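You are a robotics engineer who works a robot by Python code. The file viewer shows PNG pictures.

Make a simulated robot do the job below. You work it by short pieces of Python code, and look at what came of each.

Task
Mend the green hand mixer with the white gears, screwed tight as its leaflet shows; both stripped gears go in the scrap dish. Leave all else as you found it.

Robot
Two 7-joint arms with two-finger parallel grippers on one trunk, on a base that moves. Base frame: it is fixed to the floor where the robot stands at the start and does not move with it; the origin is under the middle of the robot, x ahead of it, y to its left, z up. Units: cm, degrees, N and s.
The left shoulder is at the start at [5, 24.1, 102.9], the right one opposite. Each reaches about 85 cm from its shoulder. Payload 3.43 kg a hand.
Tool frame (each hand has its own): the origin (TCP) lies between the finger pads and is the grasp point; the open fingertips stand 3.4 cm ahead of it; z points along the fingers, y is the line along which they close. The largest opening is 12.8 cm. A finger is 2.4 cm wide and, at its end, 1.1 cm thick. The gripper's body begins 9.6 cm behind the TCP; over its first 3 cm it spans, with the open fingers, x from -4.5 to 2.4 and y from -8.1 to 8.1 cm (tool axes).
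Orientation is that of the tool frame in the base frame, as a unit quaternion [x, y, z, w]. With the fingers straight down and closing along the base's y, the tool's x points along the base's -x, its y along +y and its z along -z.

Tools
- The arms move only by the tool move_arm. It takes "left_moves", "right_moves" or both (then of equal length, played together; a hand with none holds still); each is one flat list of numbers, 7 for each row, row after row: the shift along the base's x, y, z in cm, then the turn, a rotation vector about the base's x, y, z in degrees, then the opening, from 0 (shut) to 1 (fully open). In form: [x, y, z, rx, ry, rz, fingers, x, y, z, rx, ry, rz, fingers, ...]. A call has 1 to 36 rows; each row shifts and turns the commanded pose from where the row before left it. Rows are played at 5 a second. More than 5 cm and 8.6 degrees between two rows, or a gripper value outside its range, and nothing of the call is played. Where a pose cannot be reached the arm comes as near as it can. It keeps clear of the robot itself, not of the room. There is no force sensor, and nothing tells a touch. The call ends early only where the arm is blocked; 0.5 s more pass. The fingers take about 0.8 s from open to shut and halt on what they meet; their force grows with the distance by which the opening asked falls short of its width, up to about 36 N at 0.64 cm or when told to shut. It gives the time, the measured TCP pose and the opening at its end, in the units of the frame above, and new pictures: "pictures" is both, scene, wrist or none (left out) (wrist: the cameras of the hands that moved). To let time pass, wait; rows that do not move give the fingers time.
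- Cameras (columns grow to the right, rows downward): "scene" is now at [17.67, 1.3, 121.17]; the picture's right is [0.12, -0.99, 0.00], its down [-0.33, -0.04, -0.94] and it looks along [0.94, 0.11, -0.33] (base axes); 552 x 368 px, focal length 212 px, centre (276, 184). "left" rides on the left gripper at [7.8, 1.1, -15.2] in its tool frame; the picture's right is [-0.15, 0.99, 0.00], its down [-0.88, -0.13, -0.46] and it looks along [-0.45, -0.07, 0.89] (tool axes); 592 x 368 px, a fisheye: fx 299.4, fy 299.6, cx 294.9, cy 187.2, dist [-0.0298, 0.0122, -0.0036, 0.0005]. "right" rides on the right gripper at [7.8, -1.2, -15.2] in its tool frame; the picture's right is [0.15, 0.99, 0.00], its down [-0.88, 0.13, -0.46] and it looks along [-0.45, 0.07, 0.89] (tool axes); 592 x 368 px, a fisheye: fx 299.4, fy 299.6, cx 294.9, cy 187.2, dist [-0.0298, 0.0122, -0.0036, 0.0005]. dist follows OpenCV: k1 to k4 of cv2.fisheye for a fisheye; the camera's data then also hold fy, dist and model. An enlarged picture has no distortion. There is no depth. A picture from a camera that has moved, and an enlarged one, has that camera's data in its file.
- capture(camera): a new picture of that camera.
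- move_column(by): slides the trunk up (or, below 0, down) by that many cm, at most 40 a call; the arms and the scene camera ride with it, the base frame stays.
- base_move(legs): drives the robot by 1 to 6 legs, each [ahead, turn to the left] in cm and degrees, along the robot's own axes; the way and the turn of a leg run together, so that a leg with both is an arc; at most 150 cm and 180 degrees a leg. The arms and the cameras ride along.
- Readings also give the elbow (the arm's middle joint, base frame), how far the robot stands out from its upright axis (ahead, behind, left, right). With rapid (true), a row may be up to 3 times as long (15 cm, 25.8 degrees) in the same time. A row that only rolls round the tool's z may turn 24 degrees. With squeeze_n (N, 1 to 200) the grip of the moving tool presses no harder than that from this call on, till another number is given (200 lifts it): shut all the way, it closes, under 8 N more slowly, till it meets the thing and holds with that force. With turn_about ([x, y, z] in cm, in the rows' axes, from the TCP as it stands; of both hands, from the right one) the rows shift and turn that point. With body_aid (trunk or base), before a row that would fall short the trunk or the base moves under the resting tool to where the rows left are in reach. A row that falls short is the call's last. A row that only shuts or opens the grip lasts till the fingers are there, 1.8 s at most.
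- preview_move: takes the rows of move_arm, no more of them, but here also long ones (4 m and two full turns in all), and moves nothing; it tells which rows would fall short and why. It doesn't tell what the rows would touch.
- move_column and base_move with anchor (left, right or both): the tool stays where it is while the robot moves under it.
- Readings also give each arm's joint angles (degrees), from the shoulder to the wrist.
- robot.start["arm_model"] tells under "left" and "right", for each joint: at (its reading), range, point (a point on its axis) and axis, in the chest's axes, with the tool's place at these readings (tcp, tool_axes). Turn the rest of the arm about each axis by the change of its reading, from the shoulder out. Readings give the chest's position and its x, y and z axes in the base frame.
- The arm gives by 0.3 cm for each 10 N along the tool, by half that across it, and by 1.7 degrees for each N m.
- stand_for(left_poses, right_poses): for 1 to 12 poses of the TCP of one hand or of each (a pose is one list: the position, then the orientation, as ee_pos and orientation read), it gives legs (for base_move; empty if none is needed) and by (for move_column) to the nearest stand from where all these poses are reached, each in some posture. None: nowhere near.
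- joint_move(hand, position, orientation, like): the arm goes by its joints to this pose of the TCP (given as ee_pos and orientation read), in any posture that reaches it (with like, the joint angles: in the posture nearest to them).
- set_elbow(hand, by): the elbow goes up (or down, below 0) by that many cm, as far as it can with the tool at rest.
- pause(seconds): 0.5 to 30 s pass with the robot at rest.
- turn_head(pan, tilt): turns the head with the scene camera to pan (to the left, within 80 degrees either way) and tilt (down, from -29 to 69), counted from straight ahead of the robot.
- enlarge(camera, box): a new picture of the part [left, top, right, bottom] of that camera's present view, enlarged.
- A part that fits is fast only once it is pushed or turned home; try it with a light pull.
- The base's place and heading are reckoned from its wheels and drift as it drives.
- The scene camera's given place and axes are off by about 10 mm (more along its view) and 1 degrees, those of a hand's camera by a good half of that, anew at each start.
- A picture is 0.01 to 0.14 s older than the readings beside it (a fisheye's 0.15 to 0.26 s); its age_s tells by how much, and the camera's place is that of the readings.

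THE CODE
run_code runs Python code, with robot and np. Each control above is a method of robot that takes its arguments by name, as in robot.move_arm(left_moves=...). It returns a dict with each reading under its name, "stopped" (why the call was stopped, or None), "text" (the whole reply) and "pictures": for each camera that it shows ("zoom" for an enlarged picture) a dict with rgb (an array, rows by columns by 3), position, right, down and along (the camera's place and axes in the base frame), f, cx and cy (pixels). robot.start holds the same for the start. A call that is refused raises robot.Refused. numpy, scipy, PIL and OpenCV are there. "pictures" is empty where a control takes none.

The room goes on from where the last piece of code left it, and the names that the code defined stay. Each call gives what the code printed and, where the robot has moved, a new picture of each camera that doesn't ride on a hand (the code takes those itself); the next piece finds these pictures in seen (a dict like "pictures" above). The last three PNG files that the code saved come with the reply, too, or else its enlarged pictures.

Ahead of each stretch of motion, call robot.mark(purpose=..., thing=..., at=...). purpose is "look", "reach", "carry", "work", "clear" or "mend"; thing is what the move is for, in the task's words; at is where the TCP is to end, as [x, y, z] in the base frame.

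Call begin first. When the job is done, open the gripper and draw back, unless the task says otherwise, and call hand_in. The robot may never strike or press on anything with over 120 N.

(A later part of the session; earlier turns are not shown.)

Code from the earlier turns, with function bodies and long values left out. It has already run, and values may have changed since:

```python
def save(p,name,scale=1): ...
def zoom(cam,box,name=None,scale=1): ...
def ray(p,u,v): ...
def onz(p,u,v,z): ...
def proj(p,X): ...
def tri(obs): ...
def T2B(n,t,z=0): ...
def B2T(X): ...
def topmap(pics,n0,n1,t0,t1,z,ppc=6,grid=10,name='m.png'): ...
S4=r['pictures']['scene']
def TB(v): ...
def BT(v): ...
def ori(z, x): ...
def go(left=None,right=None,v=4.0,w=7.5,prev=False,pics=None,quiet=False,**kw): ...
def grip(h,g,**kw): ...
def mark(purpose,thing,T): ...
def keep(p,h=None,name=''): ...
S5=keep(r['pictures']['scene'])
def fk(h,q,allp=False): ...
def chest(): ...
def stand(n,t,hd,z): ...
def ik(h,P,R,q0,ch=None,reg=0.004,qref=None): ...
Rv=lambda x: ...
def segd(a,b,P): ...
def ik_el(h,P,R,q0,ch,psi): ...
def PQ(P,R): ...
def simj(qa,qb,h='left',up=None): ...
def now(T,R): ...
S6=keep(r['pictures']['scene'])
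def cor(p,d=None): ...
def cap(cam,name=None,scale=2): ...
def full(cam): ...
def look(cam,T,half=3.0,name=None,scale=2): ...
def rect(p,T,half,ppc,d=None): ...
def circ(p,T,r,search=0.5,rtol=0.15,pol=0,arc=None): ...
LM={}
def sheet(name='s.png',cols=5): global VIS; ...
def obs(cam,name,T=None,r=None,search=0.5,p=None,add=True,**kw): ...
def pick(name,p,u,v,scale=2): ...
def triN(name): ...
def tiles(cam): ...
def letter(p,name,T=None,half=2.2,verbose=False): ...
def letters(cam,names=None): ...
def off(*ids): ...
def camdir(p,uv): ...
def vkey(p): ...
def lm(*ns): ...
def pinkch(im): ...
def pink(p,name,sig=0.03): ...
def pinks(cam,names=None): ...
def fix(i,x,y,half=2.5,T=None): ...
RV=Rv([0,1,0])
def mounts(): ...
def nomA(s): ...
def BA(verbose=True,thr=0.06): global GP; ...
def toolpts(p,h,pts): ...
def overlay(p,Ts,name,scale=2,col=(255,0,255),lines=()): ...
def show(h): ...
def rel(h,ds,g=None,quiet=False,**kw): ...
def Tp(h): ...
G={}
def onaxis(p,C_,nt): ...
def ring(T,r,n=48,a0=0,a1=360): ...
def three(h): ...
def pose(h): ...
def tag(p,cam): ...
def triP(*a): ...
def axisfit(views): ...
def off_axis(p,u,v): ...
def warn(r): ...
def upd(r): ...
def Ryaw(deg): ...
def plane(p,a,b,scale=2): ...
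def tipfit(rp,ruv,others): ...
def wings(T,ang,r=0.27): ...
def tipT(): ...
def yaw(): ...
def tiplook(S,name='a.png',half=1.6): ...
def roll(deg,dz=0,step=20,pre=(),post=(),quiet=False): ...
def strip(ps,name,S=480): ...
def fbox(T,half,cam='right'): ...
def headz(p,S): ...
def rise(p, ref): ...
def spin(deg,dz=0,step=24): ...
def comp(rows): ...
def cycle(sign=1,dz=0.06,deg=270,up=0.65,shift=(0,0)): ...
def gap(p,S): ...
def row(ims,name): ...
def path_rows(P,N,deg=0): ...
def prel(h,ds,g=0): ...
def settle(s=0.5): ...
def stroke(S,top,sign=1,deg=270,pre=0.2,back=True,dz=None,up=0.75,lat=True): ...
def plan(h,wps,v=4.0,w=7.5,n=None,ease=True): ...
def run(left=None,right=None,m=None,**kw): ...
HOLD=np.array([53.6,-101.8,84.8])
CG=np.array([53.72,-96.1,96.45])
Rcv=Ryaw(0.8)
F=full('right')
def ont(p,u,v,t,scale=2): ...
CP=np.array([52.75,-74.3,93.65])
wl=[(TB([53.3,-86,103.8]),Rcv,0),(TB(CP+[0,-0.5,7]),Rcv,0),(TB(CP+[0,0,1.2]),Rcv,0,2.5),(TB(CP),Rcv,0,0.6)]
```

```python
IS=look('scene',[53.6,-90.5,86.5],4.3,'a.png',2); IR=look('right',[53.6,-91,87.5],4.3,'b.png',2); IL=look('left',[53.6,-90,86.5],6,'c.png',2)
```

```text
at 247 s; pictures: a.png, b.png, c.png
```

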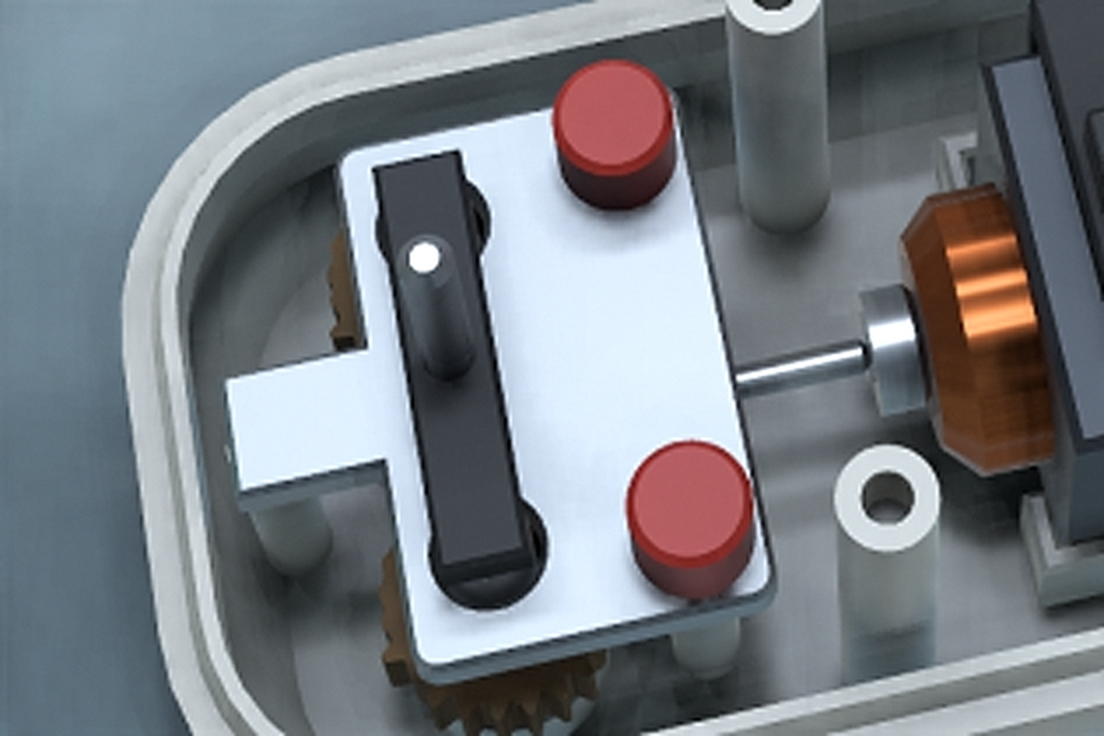

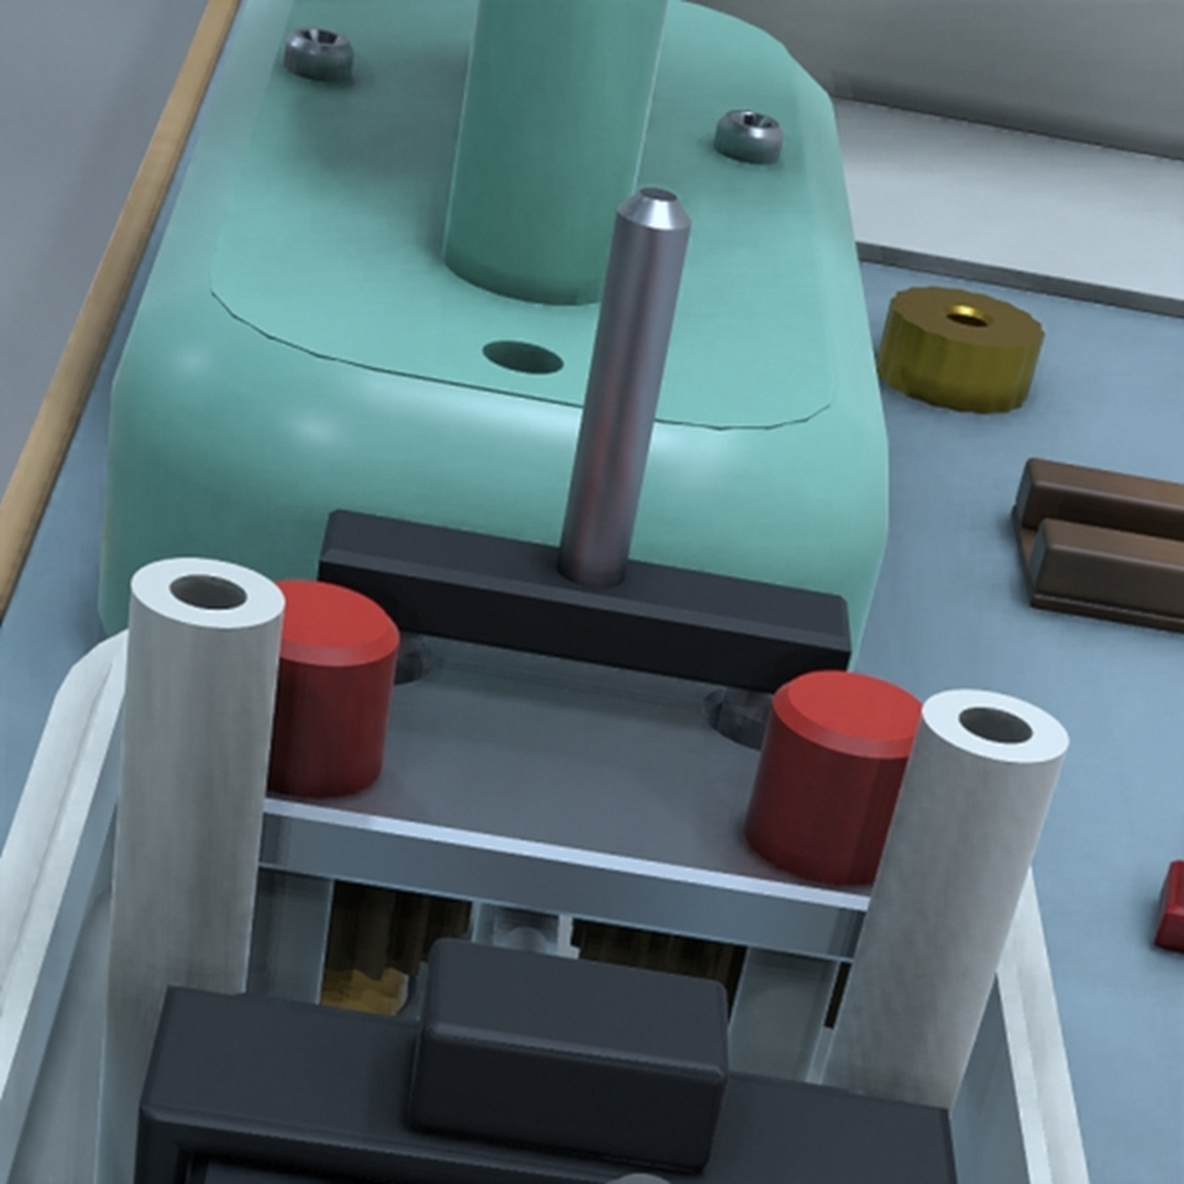

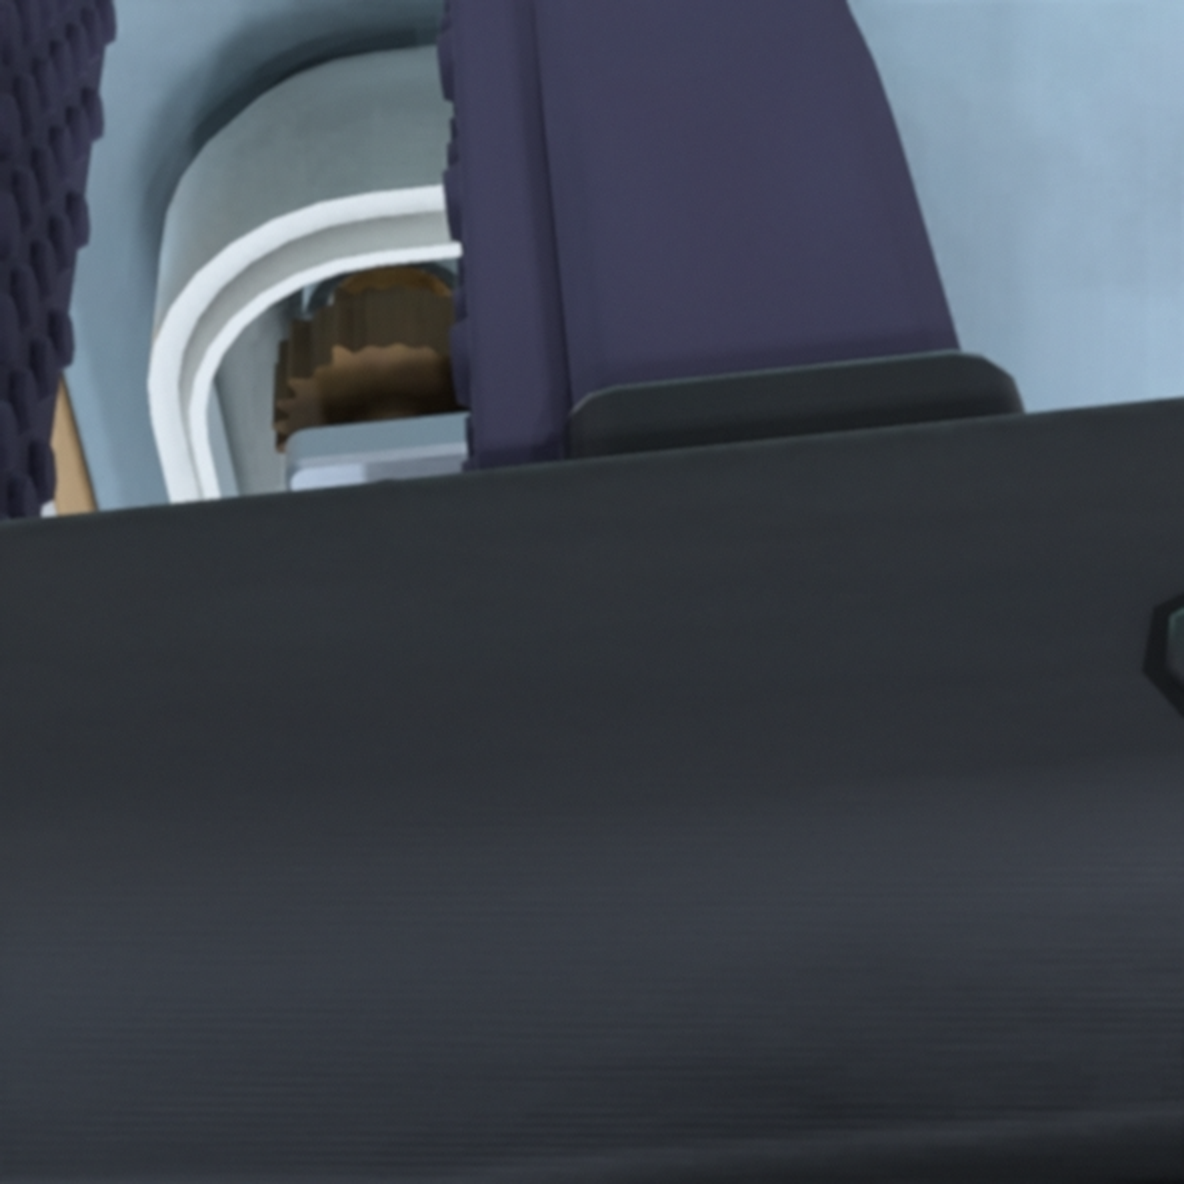

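```python
for n,a,b in [('rod top',(424,257),(656,194)),('post near',(888,498),(208,592)),('post far',(772,-8),(996,724)),('cap near',(690,502),(322,614)),('cap far',(612,114),(848,706)),
   ('bar far right top',(459,151),(848,650)),('bar far left top',(373,168),(842,596)),('bar near left',(441,566),(338,512)),('bar near right',(525,549),(324,550)),('rod foot',(449,355),(594,566))]:
    print(n,triP((IS,*a),(IR,*b)))
for nm,T,r_ in(('pn',[50.75,-93.75,88.7],0.5),('pf',[56.55,-93.75,88.7],0.5),('cn',[51.7,-91.7,88],0.53),('cf',[55.6,-91.7,88],0.53),('rod',[53.65,-89.5,90.3],0.14)):
    for c_ in('scene','right'): obs(c_,nm,T,r_,search=0.4,rtol=0.1)
    print(nm,triN(nm)); LM[nm]['T']=triN(nm)[0]
sheet('a.png')
look('scene',[66,-68,83],10,'b.png',2)
```

```text
rod top (array([ 53.63, -89.5 ,  90.54]), [0.02, 0.02])
post near (array([ 50.74, -93.76,  88.69]), [0.0, 0.0])
post far (array([ 56.53, -93.7 ,  88.68]), [0.02, 0.02])
cap near (array([ 51.45, -91.75,  87.77]), [0.03, 0.03])
cap far (array([ 55.8 , -91.72,  87.77]), [0.05, 0.05])
bar far right top (array([ 55.91, -89.98,  87.45]), [0.01, 0.01])
bar far left top (array([ 55.89, -89.01,  87.5 ]), [0.02, 0.02])
bar near left (array([ 51.41, -89.06,  87.49]), [0.0, 0.0])
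bar near right (array([ 51.37, -89.96,  87.53]), [0.01, 0.01])
rod foot (array([ 53.63, -89.5 ,  87.58]), [0.02, 0.02])
169 scene pn [ 50.75 -93.76  88.7 ] r 0.552 s 6.76
170 right pn [ 50.74 -93.78  88.7 ] r 0.549 s 7.11
pn (array([ 50.74, -93.76,  88.69]), [0.0, 0.0])
171 scene pf [ 56.56 -93.73  88.7 ] r 0.554 s 5.45
172 right pf [ 56.54 -93.74  88.7 ] r 0.55 s 6.15
pf (array([ 56.55, -93.72,  88.69]), [0.01, 0.01])
173 scene cn [ 51.37 -91.75  88.  ] r 0.581 s 4.27
174 right cn [ 51.57 -91.75  88.  ] r 0.478 s 1.74
cn (array([ 51.48, -91.73,  87.96]), [0.09, 0.09])
175 scene cf [ 55.76 -91.72  88.  ] r 0.58 s 3.87
176 right cf [ 55.74 -92.22  88.  ] r 0.556 s 4.07
cf (array([ 55.83, -91.72,  87.78]), [0.02, 0.02])
177 scene rod [ 53.73 -89.49  90.3 ] r 0.155 s 6.11
178 right rod [ 53.68 -89.43  90.3 ] r 0.104 s 3.43
rod (array([ 53.7 , -89.49,  90.33]), [0.02, 0.02])
at 247 s; pictures: a.png, b.png
```

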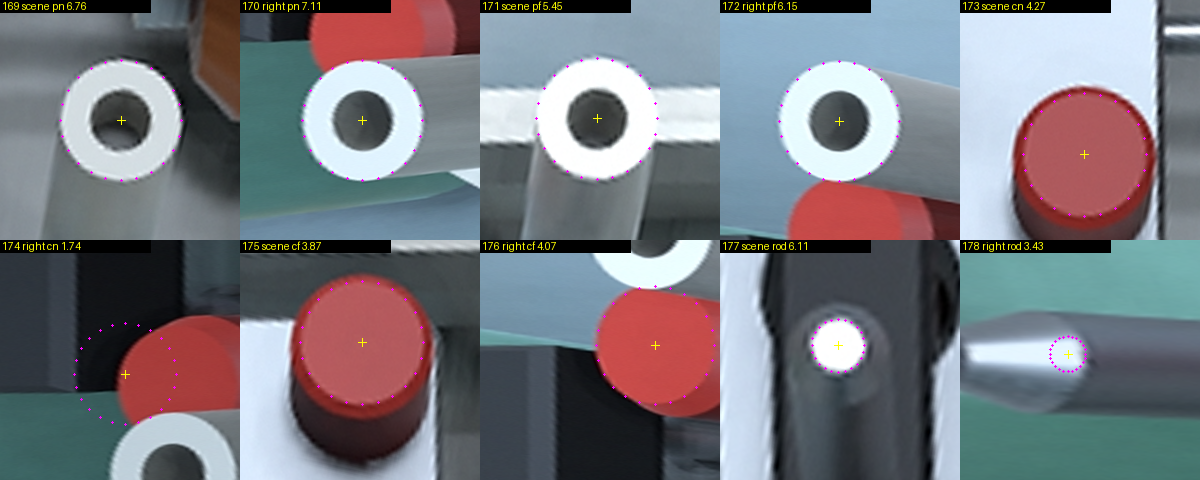

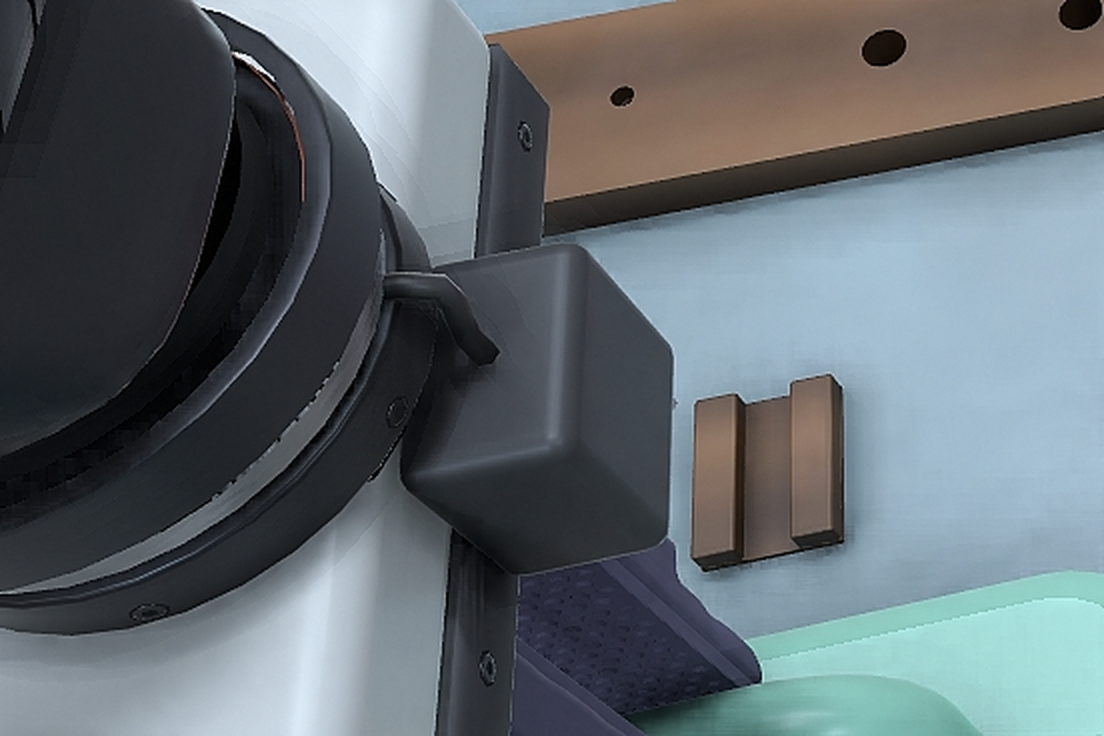

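```python
off(173,174,175,176,177,178)
E1=look('scene',[53.6,-104,85],2.5,'a.png',2); E2=look('right',[53.6,-104,85],2.5,'b.png',2)
X,e=tri([(cor(S5|{'cam':'scene'}),139,147),(cor(S6),62,175)]); print('leaflet corner',BT(X),e)
S4['cam']='scene'; X,e=tri([(cor(S5|{'cam':'scene'}),139,147),(cor(S6),62,175),(cor(S4),416,173)]); print('leaflet corner',BT(X),e)
```

```text
leaflet corner [ 65.22 -60.85 107.53] [0.03, 0.03]
leaflet corner [ 64.93 -61.03 107.67] [0.13, 0.08, 0.19]
at 247 s; pictures: a.png, b.png
```

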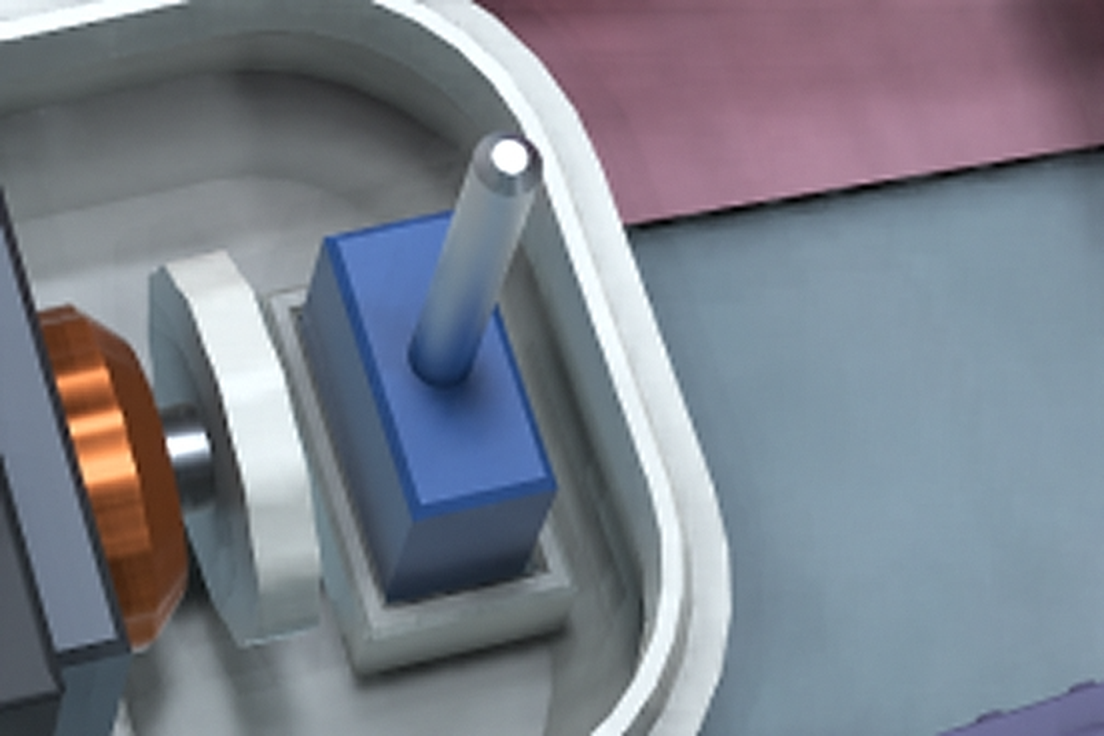

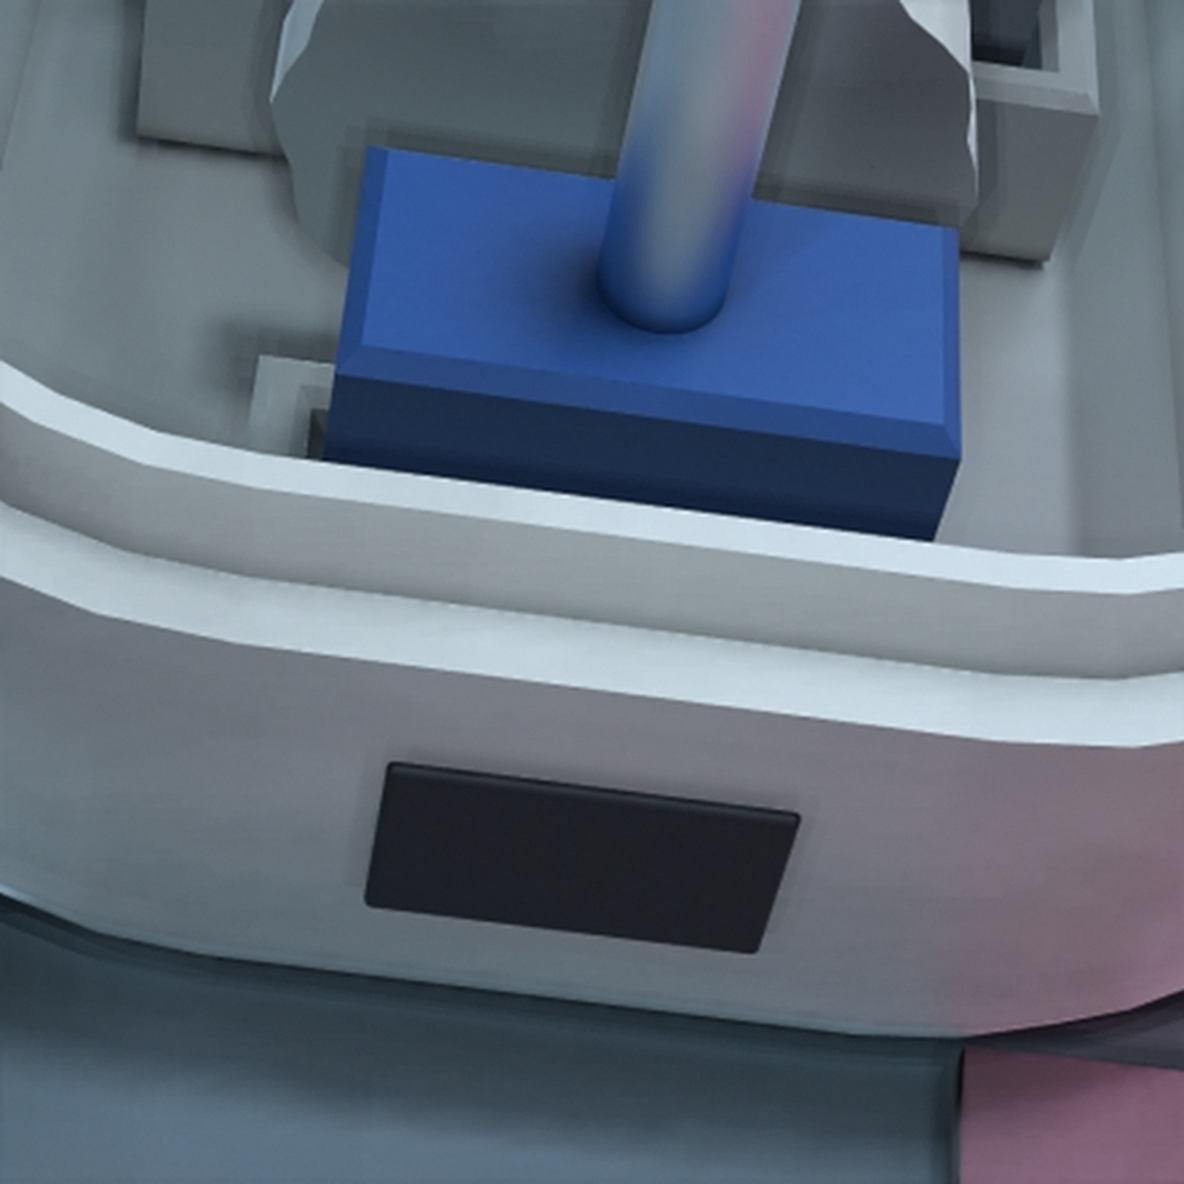

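```python
import inspect
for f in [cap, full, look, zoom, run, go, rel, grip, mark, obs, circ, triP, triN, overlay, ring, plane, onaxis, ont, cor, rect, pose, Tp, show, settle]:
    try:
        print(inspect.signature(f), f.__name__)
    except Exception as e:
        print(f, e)
show('left'); show('right')
print(G)
```

```text
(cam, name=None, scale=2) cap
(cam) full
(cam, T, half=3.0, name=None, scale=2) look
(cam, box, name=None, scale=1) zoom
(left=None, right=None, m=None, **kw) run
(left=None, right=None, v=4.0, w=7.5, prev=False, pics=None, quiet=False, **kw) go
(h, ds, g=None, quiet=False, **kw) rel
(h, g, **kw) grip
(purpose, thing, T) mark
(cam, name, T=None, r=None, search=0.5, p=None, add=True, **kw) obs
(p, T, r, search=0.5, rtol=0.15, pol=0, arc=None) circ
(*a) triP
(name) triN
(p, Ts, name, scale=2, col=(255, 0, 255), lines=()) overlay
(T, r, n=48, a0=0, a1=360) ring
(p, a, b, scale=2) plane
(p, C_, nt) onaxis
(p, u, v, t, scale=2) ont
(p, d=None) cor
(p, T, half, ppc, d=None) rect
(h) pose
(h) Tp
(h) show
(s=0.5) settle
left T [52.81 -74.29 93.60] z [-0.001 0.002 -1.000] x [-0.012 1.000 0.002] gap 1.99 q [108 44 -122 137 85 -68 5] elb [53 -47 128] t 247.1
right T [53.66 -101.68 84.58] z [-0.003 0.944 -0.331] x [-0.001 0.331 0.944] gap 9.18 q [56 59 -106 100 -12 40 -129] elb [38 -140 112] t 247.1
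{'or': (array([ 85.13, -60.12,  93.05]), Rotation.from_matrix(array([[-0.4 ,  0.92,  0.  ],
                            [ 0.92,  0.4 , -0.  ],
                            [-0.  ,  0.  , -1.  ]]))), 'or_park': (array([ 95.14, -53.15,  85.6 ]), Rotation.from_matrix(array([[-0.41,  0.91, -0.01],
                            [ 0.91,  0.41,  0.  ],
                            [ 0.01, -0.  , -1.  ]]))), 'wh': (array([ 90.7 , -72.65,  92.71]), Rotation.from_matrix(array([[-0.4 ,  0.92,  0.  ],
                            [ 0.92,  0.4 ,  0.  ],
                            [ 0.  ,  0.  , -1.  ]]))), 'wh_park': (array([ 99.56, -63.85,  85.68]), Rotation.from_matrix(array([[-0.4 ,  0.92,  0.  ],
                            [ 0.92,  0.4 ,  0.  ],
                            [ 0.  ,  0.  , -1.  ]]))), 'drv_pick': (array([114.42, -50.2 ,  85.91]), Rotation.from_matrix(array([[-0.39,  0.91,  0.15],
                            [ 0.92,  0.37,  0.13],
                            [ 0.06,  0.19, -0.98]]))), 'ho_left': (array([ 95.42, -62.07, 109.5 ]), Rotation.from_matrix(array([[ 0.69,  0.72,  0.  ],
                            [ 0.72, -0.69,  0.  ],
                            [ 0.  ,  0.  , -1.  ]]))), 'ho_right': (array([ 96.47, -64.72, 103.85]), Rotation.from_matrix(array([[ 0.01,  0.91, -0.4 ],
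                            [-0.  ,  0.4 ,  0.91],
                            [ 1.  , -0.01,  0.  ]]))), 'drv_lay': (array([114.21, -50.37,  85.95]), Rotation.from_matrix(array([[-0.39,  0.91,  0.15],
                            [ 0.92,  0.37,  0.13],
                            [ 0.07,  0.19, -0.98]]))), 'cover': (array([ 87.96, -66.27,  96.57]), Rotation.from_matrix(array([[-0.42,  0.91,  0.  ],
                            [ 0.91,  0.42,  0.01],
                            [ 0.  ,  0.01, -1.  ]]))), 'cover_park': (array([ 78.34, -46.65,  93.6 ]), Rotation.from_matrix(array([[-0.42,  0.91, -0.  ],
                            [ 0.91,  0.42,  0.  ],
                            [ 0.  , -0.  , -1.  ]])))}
at 247 s; pictures: none, as the robot has not moved
```

```python
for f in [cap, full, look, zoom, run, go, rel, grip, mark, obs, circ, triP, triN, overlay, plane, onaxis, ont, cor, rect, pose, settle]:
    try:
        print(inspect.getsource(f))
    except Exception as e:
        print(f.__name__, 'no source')
p=cap('scene','a'); p2=cap('right','b'); p3=cap('left','c')
```

```text
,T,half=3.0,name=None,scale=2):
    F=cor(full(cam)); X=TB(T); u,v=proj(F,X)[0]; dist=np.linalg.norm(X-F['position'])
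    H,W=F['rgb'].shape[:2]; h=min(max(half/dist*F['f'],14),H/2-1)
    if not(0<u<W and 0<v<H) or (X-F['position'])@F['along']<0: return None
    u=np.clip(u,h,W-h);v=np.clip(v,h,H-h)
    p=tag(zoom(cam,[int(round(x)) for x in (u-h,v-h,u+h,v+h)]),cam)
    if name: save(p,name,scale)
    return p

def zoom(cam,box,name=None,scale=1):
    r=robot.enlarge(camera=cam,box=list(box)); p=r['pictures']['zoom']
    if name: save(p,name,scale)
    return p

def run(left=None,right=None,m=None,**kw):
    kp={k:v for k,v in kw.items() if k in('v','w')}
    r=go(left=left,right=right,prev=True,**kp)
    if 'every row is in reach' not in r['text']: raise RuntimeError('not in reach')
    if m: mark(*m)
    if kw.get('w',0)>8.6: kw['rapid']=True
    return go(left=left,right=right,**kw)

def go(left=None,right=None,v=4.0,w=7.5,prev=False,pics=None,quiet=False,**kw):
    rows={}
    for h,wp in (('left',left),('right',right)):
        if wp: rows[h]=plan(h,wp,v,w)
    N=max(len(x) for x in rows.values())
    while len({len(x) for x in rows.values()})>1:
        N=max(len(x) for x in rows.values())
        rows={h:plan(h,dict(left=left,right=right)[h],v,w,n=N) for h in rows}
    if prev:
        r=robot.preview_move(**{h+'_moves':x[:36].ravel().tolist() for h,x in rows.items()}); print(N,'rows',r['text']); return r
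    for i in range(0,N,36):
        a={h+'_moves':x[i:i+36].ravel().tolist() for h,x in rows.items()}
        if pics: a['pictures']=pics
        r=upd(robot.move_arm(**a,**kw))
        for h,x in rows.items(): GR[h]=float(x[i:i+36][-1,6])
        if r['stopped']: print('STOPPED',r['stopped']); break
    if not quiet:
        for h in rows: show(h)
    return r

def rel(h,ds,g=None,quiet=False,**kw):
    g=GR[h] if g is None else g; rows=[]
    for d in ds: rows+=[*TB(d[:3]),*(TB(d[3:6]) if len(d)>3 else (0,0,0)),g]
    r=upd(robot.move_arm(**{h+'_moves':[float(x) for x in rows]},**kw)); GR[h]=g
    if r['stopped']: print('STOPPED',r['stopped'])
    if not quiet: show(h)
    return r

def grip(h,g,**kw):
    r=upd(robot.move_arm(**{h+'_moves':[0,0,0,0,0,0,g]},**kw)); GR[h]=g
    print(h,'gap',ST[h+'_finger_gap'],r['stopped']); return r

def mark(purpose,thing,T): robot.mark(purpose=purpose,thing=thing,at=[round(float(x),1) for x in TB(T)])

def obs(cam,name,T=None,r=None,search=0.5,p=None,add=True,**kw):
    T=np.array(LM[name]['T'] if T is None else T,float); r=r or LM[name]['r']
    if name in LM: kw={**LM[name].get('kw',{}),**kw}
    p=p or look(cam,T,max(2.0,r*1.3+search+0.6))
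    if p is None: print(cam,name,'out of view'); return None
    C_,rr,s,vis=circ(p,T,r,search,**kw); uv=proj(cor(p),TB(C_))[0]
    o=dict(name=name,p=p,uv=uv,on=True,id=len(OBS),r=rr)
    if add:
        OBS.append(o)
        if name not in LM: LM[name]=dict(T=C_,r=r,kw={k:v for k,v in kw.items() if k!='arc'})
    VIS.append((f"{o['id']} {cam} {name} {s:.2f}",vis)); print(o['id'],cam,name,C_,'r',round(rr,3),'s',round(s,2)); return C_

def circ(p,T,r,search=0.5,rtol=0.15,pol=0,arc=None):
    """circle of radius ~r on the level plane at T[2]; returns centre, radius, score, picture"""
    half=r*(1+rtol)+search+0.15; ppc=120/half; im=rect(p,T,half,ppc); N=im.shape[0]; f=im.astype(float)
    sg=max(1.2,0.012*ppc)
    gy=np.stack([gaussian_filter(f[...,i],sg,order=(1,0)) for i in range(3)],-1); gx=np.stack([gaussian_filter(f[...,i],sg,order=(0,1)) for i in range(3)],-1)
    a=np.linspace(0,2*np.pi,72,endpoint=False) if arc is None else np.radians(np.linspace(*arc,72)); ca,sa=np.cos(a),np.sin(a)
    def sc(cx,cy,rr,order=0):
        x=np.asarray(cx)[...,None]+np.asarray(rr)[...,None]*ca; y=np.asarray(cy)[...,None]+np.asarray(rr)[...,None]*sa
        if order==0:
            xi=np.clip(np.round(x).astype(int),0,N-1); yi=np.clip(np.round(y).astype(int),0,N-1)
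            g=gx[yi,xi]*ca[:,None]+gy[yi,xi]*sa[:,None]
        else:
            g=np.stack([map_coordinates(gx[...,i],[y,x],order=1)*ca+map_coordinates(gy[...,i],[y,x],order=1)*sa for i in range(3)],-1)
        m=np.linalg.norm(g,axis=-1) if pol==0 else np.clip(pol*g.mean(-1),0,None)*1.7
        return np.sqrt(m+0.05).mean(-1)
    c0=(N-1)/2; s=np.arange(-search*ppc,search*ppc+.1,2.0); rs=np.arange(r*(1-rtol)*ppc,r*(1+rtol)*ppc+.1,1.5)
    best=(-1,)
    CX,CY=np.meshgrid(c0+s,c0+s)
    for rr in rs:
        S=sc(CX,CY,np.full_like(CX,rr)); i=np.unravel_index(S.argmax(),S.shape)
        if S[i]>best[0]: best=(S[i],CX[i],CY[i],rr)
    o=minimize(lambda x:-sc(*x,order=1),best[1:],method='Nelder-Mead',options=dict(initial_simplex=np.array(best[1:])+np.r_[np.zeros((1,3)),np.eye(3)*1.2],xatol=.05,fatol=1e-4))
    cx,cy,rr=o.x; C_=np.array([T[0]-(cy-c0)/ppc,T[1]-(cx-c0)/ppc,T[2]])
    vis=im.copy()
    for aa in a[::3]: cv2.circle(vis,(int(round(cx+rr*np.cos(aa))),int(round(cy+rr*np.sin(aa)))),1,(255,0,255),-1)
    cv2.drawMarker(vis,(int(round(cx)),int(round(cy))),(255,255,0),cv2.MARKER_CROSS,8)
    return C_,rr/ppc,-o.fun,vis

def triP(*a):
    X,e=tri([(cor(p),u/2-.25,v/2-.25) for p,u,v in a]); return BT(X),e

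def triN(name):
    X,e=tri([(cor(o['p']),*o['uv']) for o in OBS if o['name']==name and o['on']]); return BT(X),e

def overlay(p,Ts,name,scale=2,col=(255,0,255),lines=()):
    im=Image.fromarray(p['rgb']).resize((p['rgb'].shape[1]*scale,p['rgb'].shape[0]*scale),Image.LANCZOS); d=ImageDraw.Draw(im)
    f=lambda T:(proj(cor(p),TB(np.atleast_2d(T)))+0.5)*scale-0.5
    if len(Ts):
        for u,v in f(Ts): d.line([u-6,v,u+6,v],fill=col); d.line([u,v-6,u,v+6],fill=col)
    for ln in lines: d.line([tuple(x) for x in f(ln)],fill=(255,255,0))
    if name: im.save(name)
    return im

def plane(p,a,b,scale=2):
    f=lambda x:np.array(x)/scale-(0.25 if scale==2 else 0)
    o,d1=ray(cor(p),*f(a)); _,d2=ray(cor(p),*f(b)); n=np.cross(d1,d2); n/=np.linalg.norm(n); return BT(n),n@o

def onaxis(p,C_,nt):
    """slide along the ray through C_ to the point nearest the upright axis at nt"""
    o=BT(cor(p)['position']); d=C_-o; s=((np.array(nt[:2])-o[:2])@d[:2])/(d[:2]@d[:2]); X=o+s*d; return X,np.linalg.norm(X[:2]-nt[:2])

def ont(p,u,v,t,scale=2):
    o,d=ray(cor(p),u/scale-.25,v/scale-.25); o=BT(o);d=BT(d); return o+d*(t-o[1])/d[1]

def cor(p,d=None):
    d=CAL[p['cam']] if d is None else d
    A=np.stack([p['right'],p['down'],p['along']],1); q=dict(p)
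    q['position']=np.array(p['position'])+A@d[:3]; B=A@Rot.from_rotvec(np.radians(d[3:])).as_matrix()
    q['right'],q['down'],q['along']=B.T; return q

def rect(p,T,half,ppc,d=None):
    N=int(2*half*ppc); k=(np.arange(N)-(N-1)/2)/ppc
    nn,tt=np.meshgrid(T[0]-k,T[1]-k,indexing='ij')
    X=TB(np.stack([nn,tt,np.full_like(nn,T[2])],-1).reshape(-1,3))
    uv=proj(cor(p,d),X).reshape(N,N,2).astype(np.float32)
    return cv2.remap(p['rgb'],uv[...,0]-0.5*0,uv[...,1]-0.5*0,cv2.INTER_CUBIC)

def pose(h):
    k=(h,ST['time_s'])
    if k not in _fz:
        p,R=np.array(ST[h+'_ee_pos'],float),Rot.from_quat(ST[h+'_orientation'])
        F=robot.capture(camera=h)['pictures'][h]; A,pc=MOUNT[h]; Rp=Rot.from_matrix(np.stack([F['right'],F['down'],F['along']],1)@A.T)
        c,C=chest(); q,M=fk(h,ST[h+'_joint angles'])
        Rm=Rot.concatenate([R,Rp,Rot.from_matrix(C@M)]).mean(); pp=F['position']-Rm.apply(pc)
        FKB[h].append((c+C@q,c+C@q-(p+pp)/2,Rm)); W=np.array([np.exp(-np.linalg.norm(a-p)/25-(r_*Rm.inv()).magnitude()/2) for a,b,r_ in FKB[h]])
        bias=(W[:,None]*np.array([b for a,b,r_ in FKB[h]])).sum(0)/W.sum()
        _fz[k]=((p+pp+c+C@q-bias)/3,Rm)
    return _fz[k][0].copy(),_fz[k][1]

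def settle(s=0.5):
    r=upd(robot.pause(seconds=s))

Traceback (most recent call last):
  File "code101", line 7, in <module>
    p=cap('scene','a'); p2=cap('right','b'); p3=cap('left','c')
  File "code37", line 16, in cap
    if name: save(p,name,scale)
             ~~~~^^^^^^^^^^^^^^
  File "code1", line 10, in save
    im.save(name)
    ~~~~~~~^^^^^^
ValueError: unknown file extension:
at 247 s; pictures: none, as the robot has not moved
```

```python
p=cap('scene','a.png'); p2=cap('right','b.png'); p3=cap('left','c.png')
```

```text
at 247 s; pictures: a.png, b.png, c.png
```

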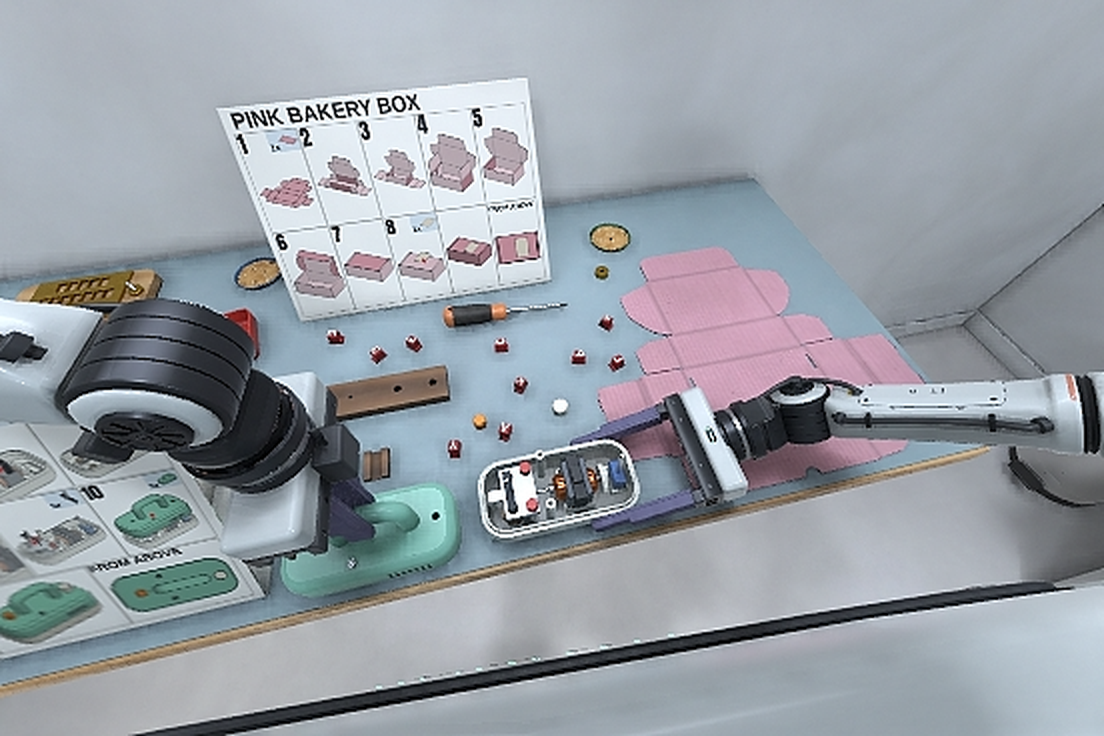

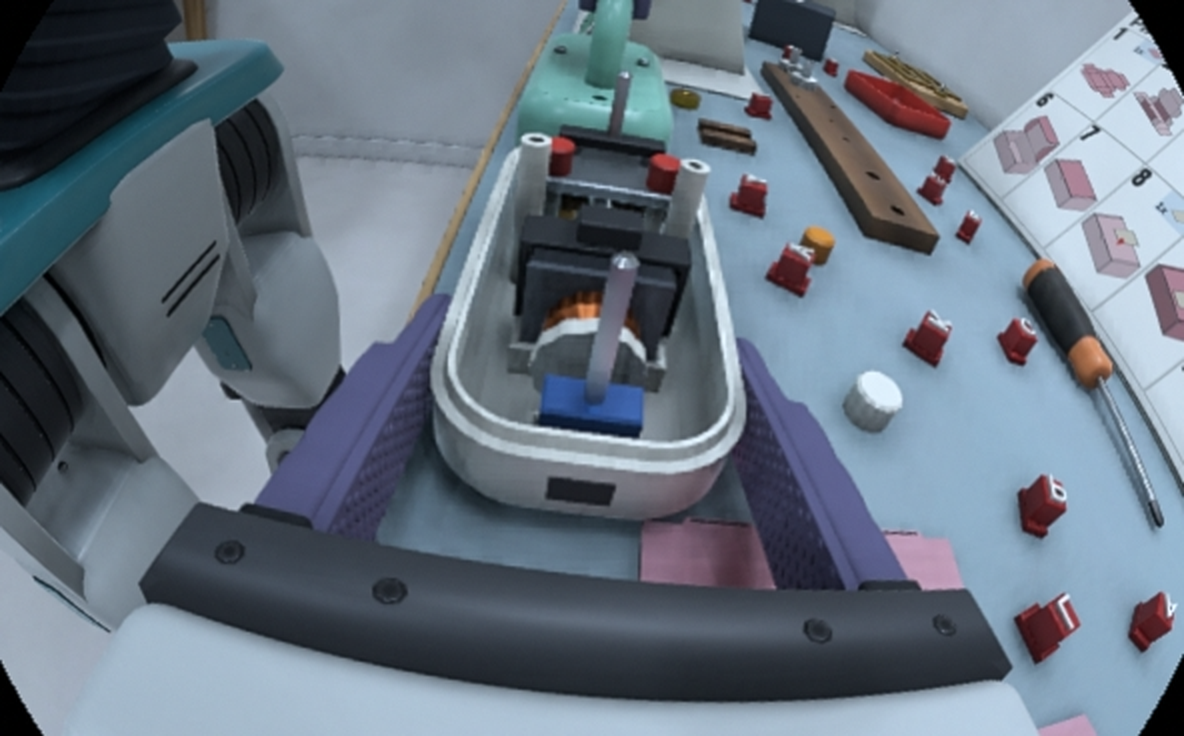

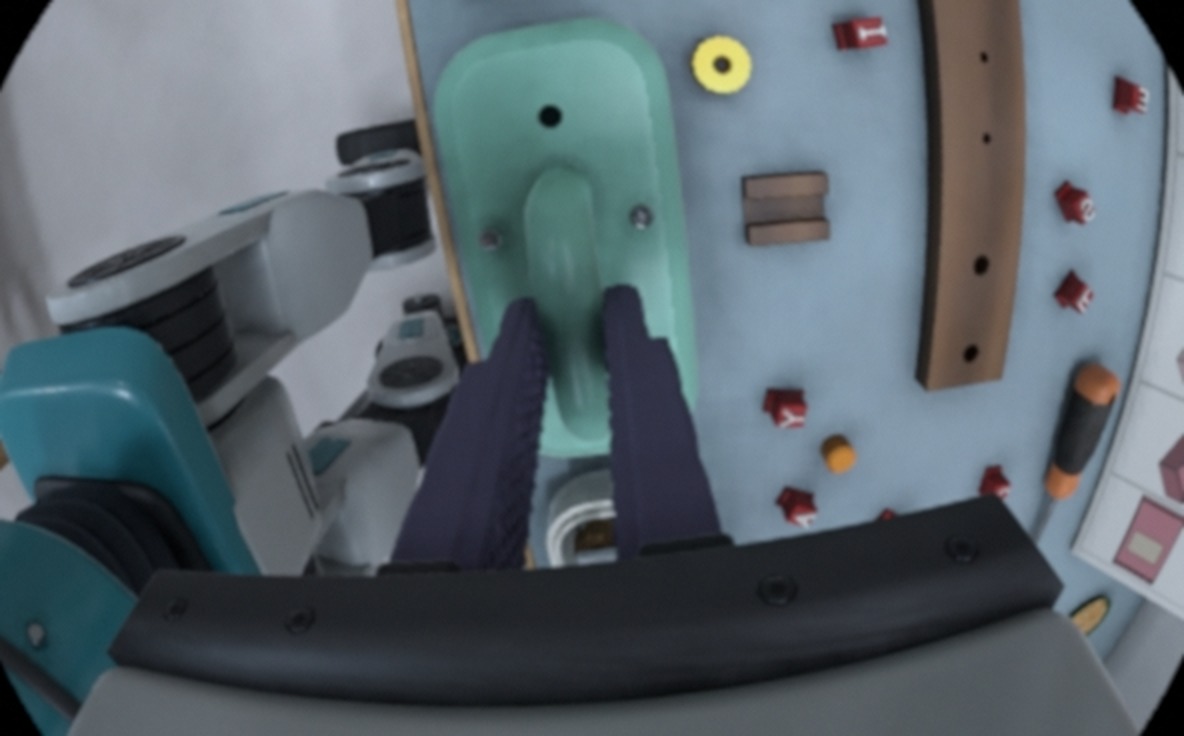

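```python
p=look('scene',(49.5,-78,82.3),4,'a.png',2)
p2=look('right',(53.6,-90.5,86.5),4.5,'b.png',2)
p3=look('scene',(53.6,-90.5,86.5),4.5,'c.png',2)
print(p['rgb'].shape)
```

```text
(368, 552, 3)
at 247 s; pictures: a.png, b.png, c.png
```

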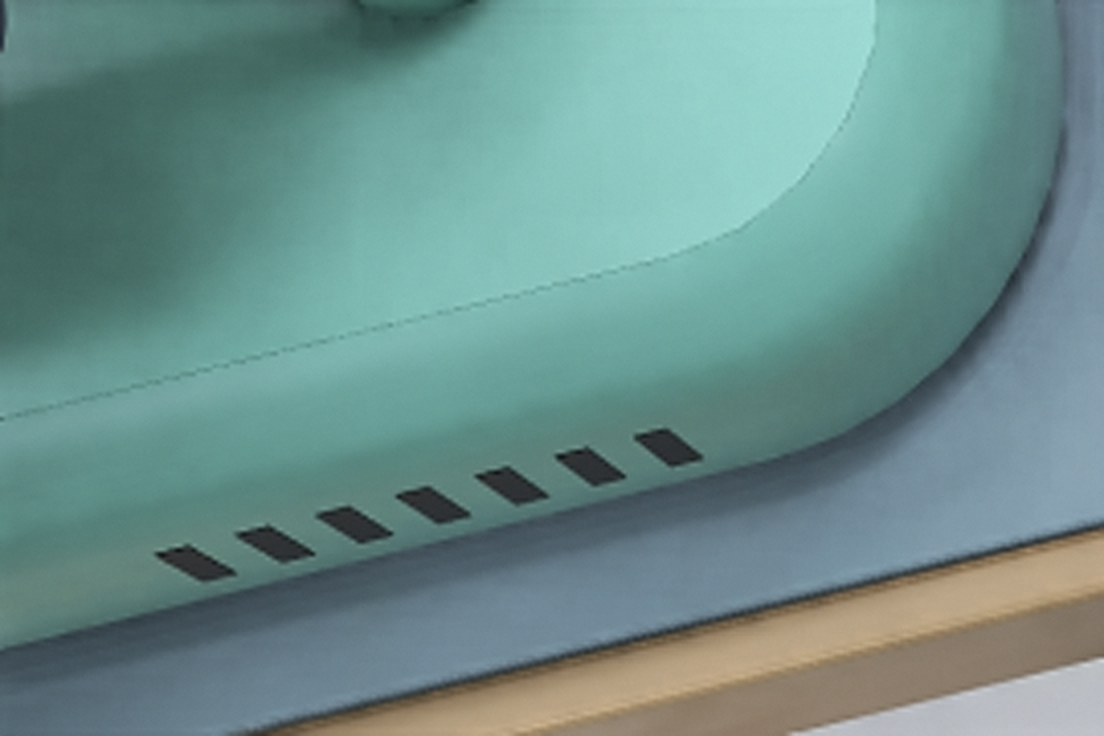

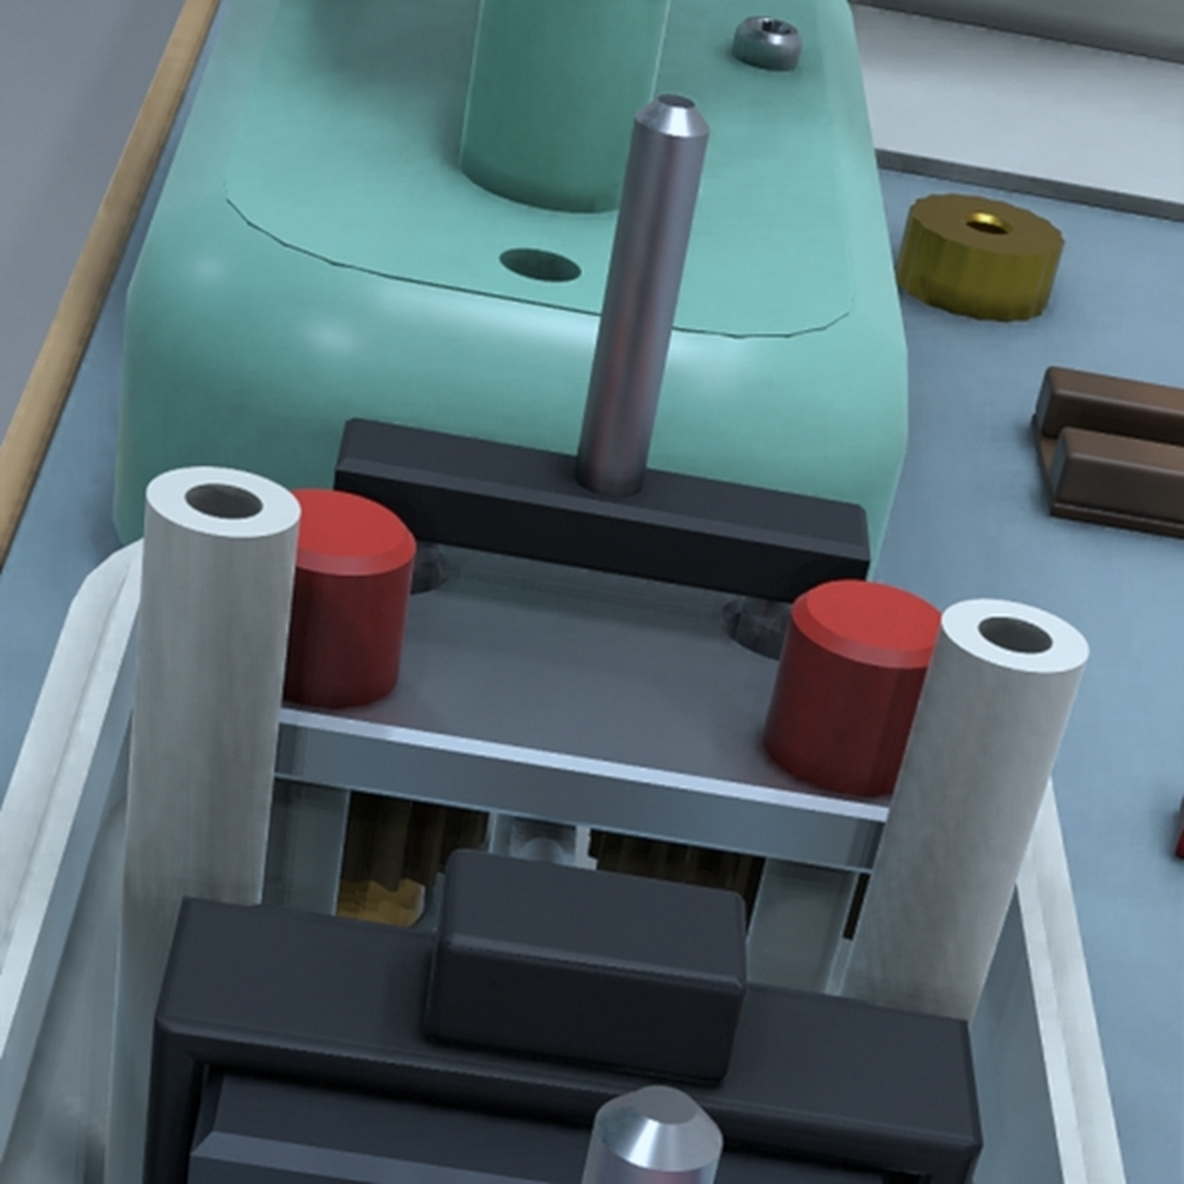

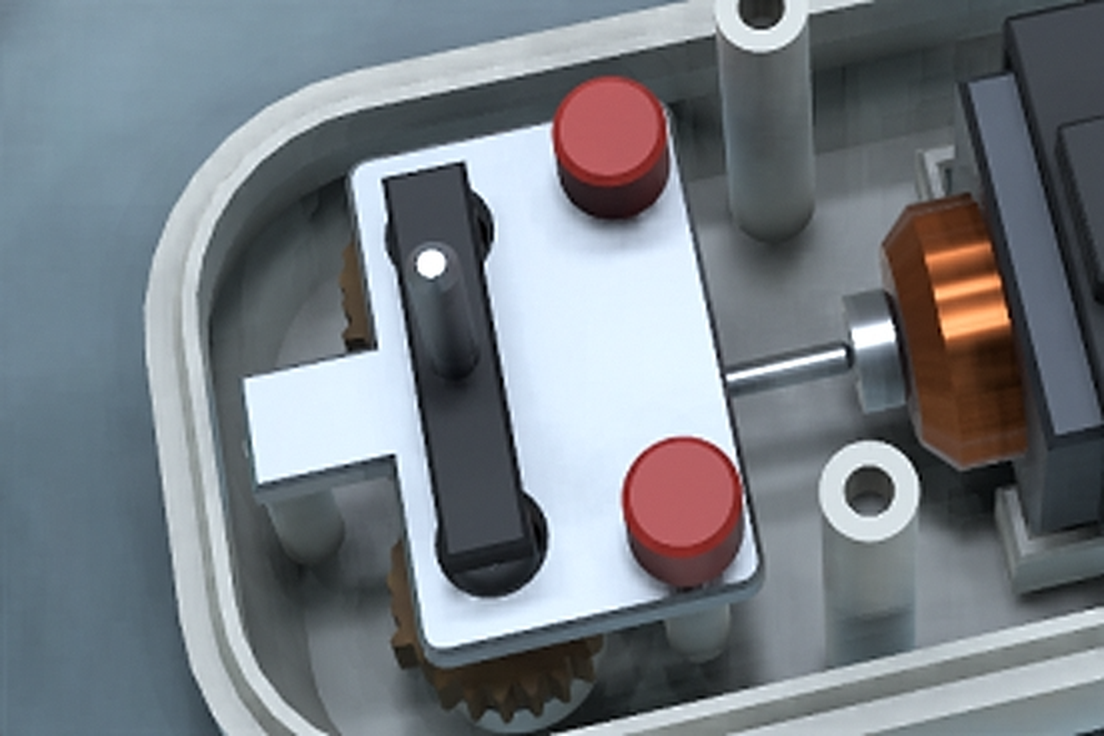

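```python
G['cover_park']=pose('left')
mark('clear','green cover',(52.8,-74.3,97.6))
grip('left',0.30)
run(left=[(TB((52.82,-74.4,97.4)),RV,0.30,3.0),(TB((53.5,-86.5,97.3)),RV,0.22),(TB((53.63,-89.5,94.6)),RV,0.2,3.0),(TB((53.63,-89.5,91.35)),RV,0.2,2.0)],m=('reach','ejector',(53.63,-89.5,91.35)))
p=look('right',(53.6,-89.5,89),3.0,'a.png',2); p2=look('left',(53.6,-89.5,87.5),4.0,'b.png',2); p3=look('scene',(53.6,-89.5,88),4.0,'c.png',2)
```

```text
left gap 3.89 None
9 rows every row is in reach
left T [53.65 -89.61 91.40] z [-0.001 -0.004 -1.000] x [-0.003 1.000 -0.004] gap 2.61 q [102 12 -115 117 91 -64 16] elb [59 -63 128] t 250.7
at 251 s; pictures: scene, a.png, b.png, c.png
```

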